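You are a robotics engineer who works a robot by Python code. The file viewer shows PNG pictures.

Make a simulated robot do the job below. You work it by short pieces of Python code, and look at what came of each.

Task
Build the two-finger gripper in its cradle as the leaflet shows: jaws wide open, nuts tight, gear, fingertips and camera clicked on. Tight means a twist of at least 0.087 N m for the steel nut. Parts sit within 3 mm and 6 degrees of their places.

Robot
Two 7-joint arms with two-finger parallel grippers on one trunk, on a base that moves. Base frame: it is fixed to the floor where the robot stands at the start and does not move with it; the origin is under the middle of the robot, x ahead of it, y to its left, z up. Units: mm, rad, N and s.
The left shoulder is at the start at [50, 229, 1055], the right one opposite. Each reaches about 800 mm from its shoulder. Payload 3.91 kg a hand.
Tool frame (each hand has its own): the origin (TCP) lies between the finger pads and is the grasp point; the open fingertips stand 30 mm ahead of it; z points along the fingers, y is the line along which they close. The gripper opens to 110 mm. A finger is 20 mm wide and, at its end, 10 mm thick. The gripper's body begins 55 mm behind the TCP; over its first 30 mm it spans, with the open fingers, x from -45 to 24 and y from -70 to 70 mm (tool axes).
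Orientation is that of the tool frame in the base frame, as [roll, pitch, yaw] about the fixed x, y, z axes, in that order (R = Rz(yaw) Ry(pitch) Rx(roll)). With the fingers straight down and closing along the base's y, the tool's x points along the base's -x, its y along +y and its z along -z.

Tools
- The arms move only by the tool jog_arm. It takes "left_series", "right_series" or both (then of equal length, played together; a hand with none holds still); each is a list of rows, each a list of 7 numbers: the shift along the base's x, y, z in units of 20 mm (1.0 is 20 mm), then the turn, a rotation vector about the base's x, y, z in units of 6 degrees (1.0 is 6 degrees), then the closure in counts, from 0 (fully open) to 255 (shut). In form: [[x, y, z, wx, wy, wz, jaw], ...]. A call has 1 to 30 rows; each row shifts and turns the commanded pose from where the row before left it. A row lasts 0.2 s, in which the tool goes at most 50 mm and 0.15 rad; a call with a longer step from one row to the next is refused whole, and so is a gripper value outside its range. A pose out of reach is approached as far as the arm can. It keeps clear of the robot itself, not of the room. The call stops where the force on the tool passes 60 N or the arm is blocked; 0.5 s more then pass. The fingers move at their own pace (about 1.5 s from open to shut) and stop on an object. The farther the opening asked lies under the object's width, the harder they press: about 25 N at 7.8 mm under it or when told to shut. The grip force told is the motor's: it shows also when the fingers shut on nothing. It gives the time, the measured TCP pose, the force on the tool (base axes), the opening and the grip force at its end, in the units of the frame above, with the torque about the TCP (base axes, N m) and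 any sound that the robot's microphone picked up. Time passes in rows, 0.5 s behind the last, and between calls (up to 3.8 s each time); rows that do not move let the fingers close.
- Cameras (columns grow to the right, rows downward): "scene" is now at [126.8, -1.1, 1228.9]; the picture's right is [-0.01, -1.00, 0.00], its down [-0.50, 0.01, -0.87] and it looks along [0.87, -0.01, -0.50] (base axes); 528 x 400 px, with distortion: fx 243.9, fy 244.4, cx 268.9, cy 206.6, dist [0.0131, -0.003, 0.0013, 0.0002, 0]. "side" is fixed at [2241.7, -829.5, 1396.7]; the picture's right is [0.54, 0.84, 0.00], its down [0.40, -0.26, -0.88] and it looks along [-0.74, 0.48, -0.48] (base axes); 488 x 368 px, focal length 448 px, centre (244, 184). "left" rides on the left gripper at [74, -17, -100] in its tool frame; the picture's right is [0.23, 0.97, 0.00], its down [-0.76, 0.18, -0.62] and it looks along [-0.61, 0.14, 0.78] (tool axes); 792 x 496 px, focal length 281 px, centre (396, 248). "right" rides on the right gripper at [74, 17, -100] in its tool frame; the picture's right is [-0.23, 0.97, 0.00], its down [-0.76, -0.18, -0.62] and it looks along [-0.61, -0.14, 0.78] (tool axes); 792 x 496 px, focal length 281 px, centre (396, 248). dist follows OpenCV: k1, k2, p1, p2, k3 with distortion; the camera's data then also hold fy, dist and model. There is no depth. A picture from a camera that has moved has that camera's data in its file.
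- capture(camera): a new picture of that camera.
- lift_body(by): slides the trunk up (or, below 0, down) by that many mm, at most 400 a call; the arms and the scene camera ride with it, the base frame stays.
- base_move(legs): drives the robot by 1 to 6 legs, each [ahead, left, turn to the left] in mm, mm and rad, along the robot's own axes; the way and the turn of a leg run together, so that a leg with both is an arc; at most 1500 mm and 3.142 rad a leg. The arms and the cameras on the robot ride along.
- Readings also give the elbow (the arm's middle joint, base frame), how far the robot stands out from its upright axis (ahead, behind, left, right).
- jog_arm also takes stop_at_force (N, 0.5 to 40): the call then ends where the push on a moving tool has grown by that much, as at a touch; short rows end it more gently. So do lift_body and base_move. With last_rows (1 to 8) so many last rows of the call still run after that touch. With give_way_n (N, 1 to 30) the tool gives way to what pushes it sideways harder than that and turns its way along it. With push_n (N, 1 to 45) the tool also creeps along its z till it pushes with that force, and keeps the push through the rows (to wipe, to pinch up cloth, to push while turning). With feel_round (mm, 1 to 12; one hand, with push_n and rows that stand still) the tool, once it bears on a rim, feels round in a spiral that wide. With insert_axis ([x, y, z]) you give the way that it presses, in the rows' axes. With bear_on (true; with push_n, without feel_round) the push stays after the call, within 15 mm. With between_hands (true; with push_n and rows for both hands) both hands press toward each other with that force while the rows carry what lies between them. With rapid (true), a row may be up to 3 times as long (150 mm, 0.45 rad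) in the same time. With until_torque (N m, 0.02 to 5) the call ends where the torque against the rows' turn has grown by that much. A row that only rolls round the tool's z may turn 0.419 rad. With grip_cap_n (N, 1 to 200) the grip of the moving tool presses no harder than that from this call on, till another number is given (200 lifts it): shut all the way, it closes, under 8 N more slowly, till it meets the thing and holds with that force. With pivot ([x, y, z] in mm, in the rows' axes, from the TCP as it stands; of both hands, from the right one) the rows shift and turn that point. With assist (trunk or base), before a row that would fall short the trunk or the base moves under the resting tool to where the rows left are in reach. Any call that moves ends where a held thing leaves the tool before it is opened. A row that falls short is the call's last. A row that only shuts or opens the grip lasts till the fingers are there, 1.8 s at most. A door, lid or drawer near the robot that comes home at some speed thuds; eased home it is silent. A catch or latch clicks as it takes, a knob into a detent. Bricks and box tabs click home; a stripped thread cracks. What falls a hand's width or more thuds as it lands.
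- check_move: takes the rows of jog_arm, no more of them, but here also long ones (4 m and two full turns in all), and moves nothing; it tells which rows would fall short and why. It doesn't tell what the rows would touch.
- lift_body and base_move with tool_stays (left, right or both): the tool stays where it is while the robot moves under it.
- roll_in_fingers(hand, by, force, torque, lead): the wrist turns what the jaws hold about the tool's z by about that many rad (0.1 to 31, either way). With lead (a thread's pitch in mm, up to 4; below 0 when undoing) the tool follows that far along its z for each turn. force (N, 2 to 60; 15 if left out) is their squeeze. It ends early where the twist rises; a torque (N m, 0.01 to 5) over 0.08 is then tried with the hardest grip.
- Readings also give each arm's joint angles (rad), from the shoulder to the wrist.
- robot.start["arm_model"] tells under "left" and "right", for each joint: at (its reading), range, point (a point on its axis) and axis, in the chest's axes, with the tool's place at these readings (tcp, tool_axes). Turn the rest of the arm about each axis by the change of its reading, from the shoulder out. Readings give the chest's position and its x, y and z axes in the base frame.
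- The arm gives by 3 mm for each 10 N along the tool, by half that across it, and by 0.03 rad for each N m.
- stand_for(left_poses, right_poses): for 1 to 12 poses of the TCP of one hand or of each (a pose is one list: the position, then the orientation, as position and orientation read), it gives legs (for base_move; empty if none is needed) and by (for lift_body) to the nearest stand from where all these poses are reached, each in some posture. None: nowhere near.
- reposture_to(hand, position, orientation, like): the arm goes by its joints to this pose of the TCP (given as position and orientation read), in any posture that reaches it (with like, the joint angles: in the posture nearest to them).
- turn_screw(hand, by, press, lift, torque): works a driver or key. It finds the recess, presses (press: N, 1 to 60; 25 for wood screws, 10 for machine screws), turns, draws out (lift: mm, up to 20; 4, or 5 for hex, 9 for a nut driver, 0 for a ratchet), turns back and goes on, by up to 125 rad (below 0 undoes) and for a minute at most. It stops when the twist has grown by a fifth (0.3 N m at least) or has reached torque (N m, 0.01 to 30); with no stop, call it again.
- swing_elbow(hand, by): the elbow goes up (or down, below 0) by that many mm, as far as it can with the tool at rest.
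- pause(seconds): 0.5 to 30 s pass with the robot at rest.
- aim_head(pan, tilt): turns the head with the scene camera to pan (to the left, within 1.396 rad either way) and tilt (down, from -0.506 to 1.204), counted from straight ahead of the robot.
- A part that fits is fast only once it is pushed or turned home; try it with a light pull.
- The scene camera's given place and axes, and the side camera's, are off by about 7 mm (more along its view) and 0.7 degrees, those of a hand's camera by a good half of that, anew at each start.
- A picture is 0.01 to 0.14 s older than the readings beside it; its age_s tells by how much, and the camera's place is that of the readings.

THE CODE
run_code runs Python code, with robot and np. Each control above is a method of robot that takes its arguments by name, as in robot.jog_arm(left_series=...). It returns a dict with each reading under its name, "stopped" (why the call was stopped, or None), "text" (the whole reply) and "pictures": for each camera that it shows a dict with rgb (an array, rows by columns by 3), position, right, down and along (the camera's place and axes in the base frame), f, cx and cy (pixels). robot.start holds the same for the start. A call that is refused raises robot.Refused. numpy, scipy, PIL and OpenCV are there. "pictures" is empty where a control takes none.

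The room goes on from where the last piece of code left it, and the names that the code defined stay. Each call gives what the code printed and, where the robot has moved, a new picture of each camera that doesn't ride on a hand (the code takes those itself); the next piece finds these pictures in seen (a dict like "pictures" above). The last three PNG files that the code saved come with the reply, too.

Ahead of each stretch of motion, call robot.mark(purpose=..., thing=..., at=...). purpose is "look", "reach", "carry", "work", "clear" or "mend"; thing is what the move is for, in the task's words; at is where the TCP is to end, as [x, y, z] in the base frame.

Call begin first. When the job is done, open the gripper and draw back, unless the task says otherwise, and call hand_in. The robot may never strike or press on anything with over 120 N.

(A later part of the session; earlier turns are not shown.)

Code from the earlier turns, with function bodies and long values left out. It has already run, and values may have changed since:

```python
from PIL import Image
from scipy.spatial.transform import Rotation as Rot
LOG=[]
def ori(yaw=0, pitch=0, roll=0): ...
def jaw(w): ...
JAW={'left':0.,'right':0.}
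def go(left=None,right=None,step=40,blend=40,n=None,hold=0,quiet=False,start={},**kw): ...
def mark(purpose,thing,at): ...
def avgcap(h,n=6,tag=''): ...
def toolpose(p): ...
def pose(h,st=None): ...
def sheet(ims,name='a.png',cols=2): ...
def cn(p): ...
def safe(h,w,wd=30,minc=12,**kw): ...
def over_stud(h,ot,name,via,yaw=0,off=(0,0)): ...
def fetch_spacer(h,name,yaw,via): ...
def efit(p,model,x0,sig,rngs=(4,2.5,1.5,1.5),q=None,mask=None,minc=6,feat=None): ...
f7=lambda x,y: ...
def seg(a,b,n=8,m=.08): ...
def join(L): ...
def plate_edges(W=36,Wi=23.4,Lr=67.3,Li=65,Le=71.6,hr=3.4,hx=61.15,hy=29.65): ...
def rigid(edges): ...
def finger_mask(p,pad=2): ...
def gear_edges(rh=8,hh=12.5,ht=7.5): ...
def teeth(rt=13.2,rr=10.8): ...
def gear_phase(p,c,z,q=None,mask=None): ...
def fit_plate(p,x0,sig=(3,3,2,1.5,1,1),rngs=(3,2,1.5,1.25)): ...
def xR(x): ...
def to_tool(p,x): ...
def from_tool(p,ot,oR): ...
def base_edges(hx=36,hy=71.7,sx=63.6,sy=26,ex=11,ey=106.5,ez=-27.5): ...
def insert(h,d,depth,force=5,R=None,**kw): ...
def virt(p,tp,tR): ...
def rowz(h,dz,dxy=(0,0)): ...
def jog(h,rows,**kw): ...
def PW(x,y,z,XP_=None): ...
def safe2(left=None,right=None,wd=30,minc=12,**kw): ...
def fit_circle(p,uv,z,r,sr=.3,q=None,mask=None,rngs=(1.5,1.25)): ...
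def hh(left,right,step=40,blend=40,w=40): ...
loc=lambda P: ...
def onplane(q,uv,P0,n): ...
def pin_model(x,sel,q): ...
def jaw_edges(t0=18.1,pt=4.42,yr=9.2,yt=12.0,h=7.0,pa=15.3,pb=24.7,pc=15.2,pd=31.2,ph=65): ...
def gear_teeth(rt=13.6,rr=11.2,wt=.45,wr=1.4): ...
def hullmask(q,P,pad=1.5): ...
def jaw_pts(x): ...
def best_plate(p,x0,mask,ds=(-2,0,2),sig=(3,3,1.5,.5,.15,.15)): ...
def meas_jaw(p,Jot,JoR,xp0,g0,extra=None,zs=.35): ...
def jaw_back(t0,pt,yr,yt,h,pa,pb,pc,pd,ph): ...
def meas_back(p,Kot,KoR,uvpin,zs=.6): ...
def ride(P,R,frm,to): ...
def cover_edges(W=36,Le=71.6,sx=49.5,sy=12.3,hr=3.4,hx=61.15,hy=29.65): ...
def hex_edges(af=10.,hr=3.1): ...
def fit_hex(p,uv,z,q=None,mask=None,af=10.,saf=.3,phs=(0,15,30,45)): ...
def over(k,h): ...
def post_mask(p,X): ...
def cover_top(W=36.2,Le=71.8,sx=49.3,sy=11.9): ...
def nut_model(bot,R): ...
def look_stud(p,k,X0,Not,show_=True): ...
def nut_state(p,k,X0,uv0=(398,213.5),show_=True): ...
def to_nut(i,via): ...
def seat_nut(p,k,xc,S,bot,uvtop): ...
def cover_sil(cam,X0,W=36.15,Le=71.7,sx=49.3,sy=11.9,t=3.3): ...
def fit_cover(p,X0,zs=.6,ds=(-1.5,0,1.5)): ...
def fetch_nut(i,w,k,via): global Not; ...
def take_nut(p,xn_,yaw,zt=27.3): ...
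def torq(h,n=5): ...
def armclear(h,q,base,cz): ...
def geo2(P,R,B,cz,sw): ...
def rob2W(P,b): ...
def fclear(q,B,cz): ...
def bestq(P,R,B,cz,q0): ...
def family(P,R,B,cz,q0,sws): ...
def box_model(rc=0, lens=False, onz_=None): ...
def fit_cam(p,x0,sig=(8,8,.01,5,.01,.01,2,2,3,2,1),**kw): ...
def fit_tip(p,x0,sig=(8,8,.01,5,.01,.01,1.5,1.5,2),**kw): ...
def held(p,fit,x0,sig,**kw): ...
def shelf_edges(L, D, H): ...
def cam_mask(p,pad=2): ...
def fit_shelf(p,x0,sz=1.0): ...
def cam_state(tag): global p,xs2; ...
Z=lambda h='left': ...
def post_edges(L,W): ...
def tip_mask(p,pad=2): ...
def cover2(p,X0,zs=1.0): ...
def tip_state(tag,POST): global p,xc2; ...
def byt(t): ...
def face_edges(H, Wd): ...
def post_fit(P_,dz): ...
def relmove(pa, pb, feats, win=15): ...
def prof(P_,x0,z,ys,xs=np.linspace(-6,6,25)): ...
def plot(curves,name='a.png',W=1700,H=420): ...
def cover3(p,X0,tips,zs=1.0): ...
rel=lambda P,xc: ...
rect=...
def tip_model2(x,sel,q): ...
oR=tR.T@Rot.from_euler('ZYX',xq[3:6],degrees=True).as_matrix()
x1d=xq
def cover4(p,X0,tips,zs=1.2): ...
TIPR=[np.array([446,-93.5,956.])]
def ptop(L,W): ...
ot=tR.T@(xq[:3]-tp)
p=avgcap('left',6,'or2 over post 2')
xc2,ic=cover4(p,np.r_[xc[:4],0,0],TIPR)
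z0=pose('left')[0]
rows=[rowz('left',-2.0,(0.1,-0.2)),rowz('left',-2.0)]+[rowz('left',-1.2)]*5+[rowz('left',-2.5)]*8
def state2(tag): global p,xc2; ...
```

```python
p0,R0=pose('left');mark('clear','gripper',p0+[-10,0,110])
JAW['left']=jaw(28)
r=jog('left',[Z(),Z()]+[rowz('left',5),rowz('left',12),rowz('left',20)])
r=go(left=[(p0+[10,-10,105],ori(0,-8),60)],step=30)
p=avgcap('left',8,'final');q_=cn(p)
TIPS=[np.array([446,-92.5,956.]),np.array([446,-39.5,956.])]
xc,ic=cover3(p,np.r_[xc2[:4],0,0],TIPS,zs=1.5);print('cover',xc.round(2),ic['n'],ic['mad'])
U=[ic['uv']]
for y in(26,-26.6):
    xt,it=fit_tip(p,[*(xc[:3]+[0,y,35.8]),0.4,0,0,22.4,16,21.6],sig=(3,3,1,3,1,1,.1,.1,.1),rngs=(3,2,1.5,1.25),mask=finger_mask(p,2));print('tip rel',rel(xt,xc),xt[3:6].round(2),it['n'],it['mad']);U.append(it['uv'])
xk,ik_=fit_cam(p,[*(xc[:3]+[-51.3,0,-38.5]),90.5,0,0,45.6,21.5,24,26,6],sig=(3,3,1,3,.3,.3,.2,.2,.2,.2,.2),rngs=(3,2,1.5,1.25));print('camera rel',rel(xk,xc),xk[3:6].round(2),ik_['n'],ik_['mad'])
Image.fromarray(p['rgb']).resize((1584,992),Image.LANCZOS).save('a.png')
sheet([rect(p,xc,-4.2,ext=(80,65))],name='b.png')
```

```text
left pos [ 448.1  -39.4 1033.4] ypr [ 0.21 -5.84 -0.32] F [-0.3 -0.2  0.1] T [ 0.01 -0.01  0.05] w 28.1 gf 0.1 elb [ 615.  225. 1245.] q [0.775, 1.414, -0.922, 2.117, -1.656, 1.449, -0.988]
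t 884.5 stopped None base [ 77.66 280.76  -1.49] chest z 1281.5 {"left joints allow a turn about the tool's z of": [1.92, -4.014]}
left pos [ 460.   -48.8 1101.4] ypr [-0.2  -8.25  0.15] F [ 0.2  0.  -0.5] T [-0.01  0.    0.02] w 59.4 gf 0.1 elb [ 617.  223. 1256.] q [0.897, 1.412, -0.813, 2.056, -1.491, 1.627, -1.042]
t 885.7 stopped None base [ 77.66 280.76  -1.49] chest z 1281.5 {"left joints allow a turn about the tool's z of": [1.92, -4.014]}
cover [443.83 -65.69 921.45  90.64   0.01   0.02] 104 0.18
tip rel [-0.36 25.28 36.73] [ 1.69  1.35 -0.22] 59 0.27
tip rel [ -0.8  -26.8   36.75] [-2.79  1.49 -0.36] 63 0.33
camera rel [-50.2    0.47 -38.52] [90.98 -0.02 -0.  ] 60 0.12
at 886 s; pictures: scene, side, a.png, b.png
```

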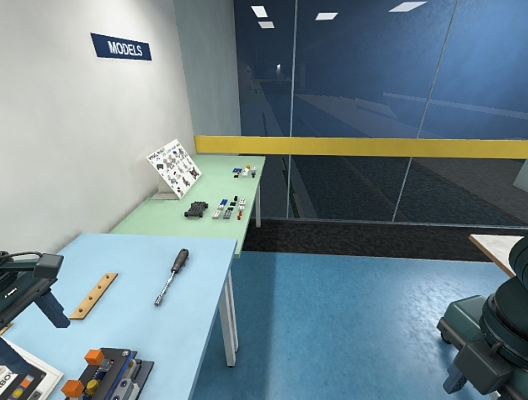

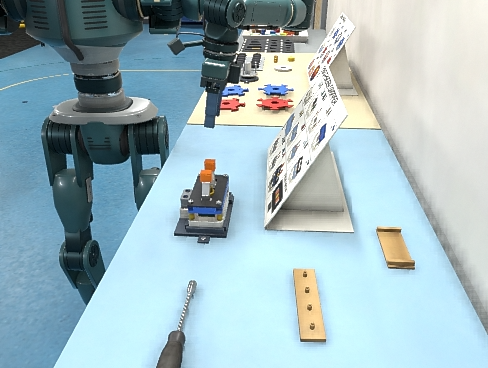

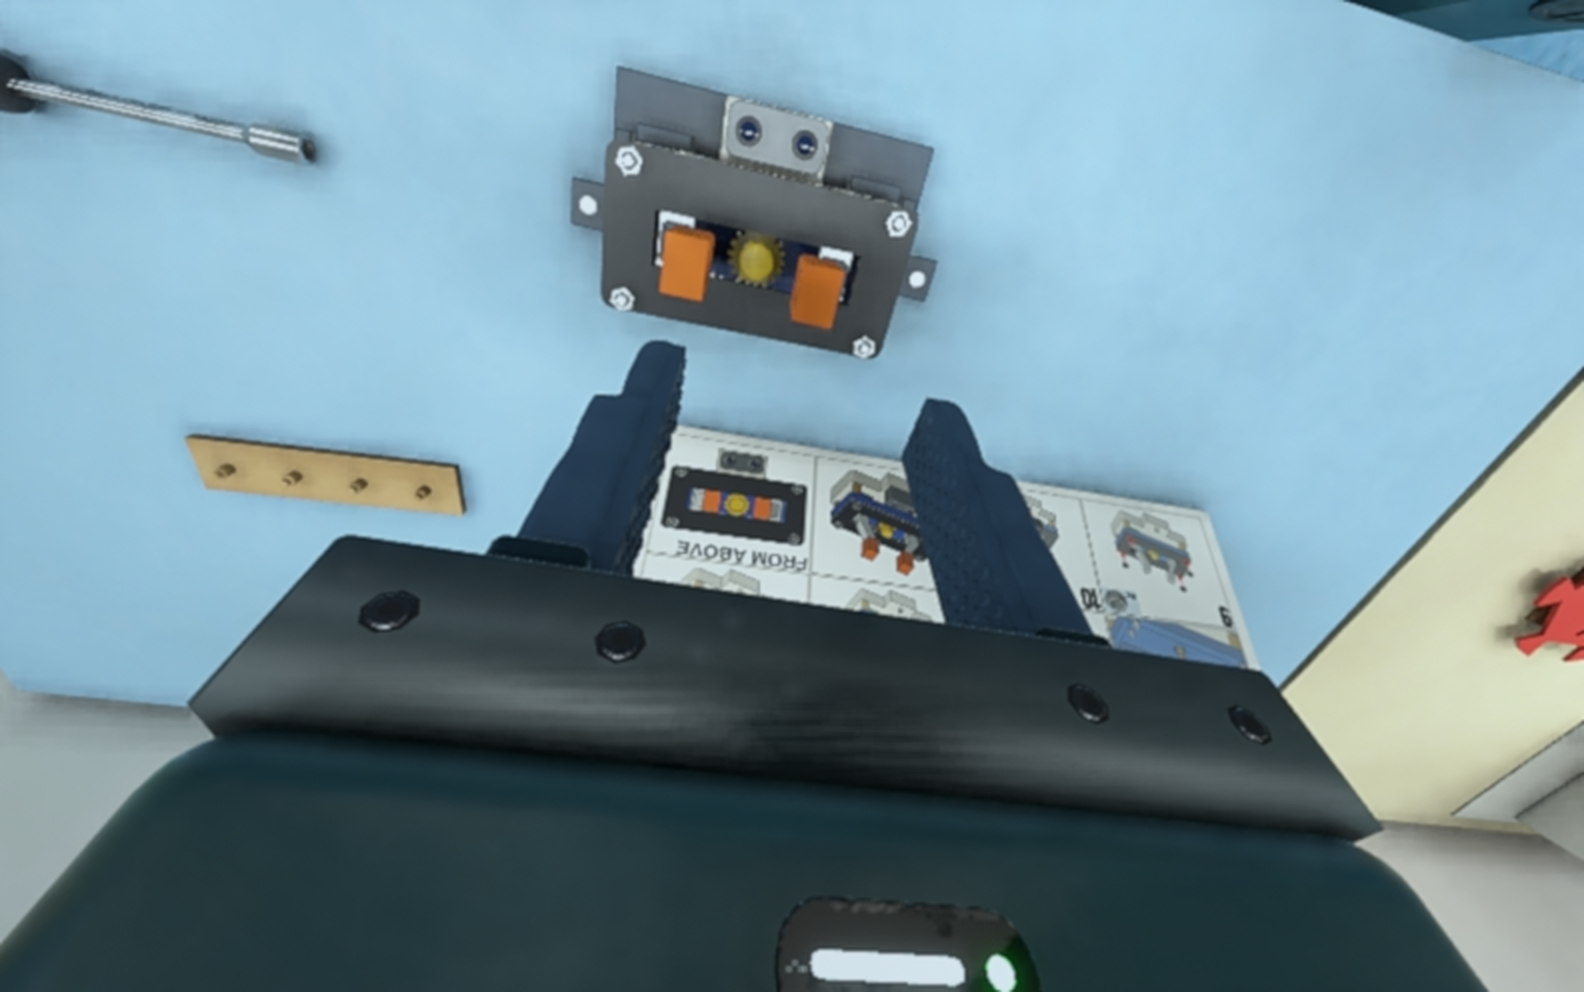

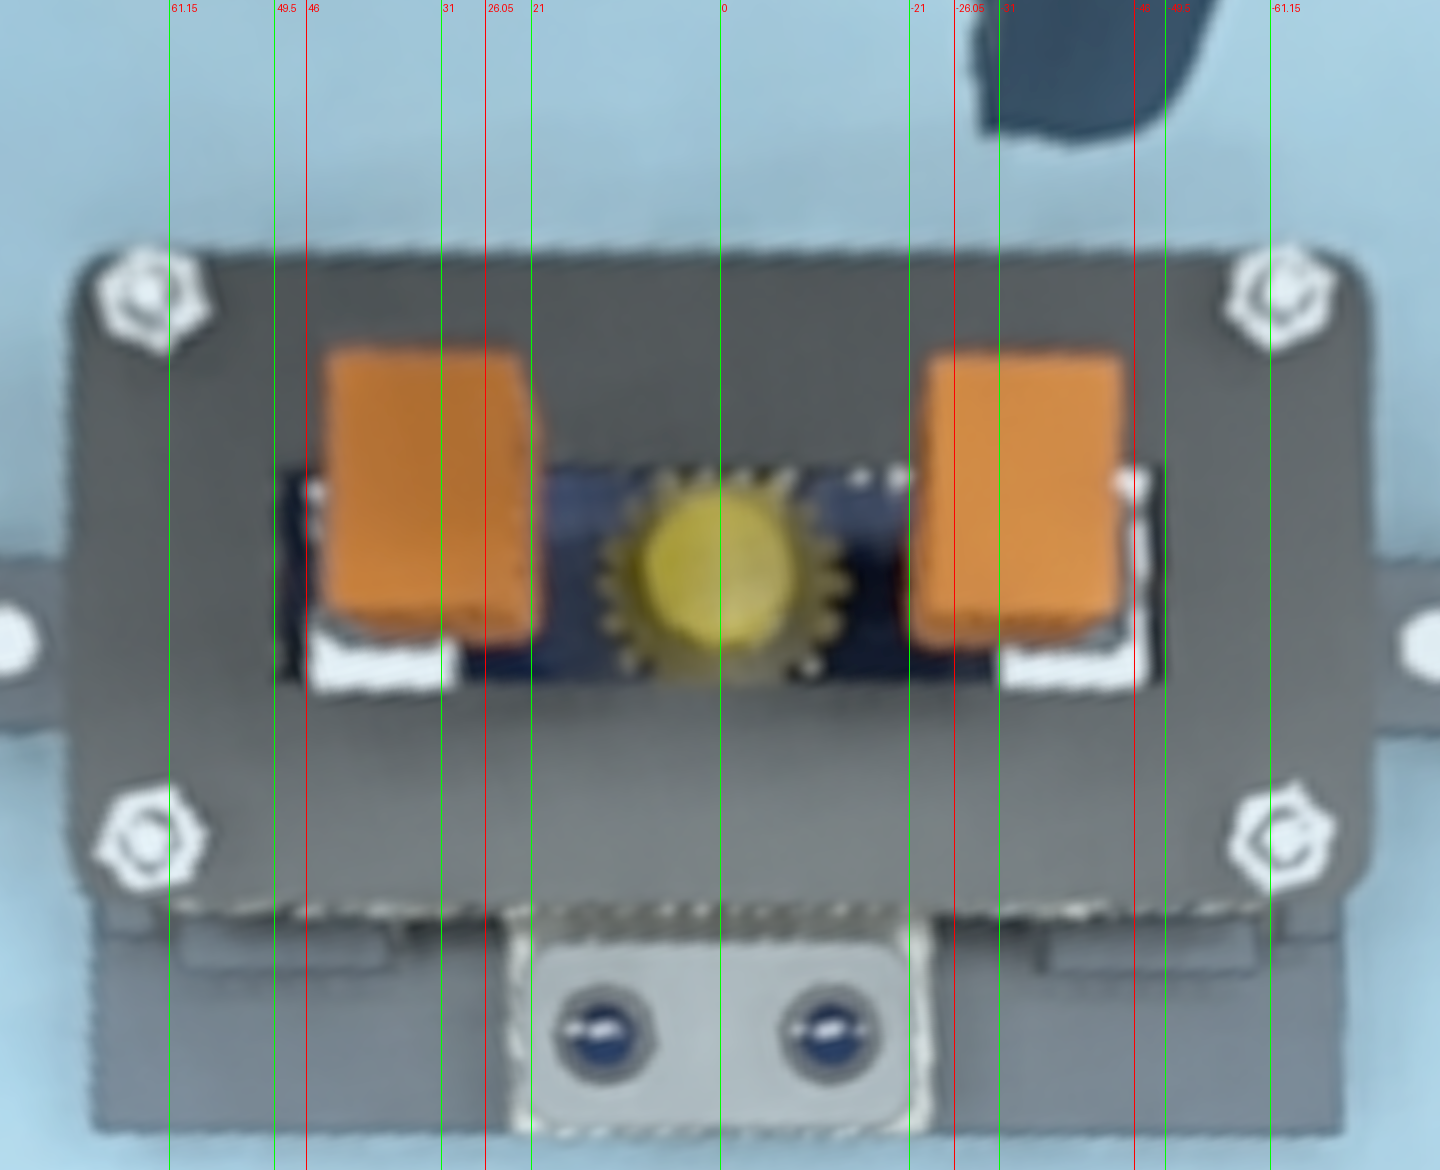

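```python
w=[(np.array([350,-65,1160.]),ori(0,-4),100)]
if safe('left',w,wd=100,step=35):
    mark('clear','gripper',w[0][0]);r=go(left=w,step=35)
s0=robot.start['pictures']['side']['rgb'];s1=robot.capture(camera='side')['pictures']['side']['rgb']
Image.fromarray(np.hstack([s0,s1])).resize((1892,713),Image.LANCZOS).save('a.png')
print([(L['time'],L['heard']) for L in LOG if 'heard' in L])
print(max(max(np.linalg.norm(L['left_contact_force']),np.linalg.norm(L['right_contact_force'])) for L in LOG))
print([(L['time'],str(L['stopped'])[:70]) for L in LOG if 'twist' in str(L['stopped']) or 'torque grew' in str(L['stopped'])])
```

```text
5 rows: every row is in reach
min clearance 105 at 1 q [ 1.17  1.02 -0.85  2.15 -1.5   1.94 -0.58]
left pos [ 351.1  -65.9 1156.4] ypr [ 0.44 -3.84  0.03] F [-0.3  0.   0.2] T [-0.01  0.01 -0.01] w 100.0 gf 0.0 elb [ 586.  109. 1242.] q [1.283, 1.058, -0.99, 2.138, -1.473, 1.868, -0.581]
t 887.2 stopped None base [ 77.66 280.76  -1.49] chest z 1279.9 {"left joints allow a turn about the tool's z of": [2.269, -3.491]}
[(143.5, 'snap'), (826.5, 'snap'), (857.4, 'snap'), (880.1, 'snap')]
10.830050784737809
[(323.6, 'the twist at the wrist rose to the torque asked for'), (450.8, 'the twist at the wrist rose to the torque asked for'), (568.5, 'the twist at the wrist rose to the torque asked for'), (763.7, 'stopped in row 3 (right hand): the torque grew by the amount asked; th'), (782.5, 'stopped in row 3 (right hand): the torque grew by the amount asked; th'), (790.5, 'stopped in row 4 (right hand): the torque grew by the amount asked; th')]
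at 887 s; pictures: scene, side, a.png
```

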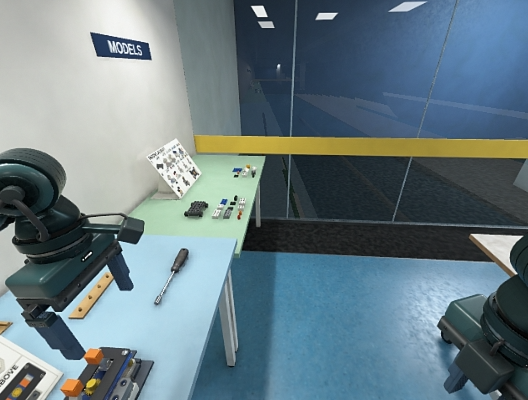

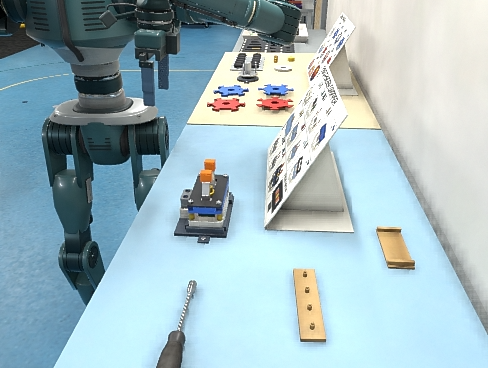

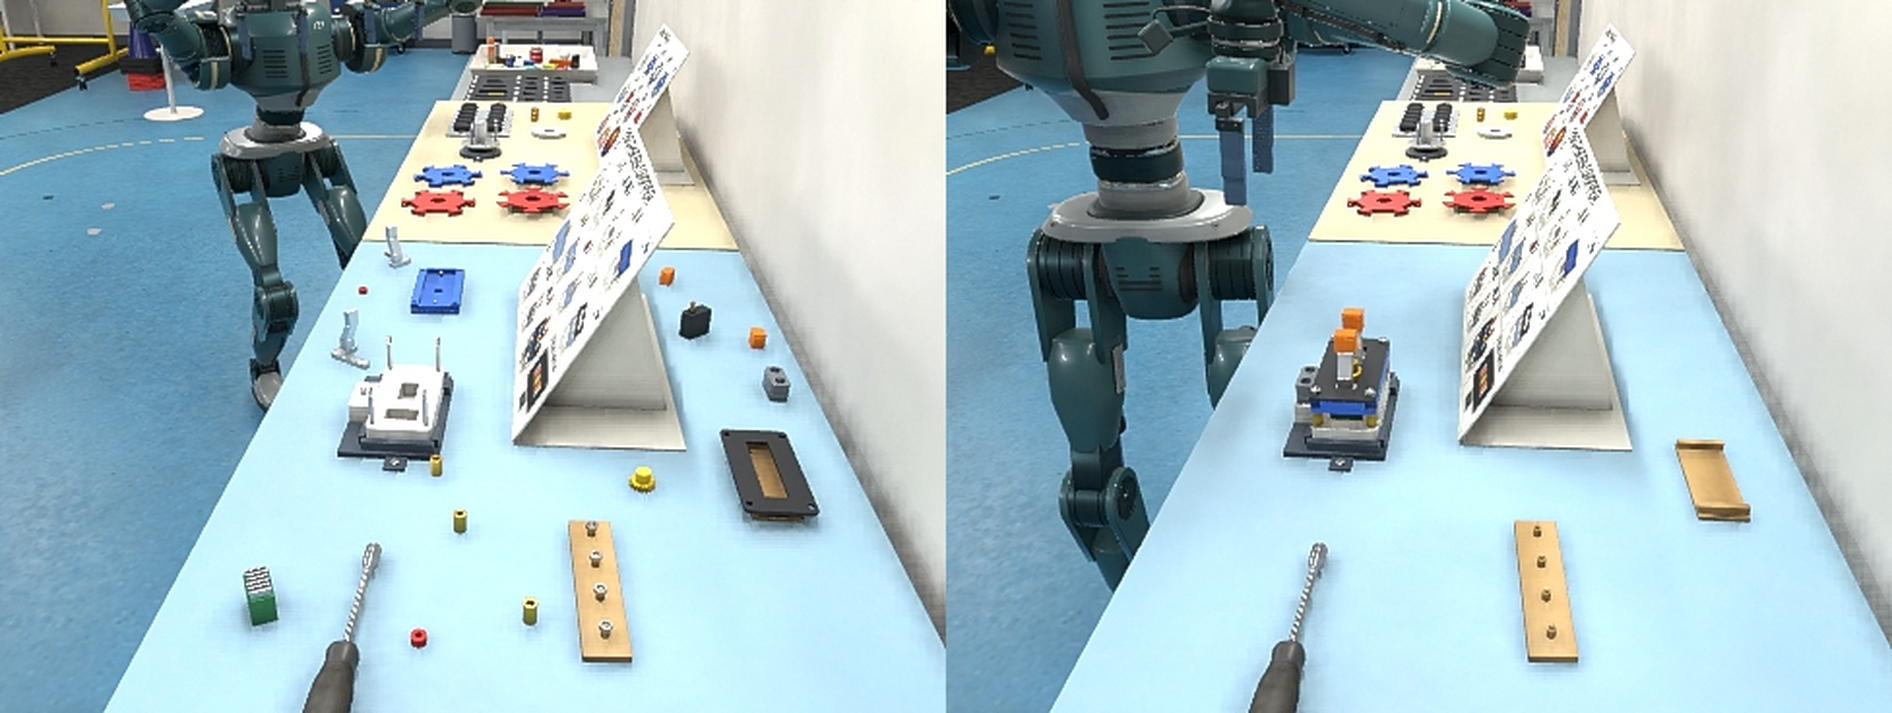

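Request:
hand_in()

```text
Handed in.
```

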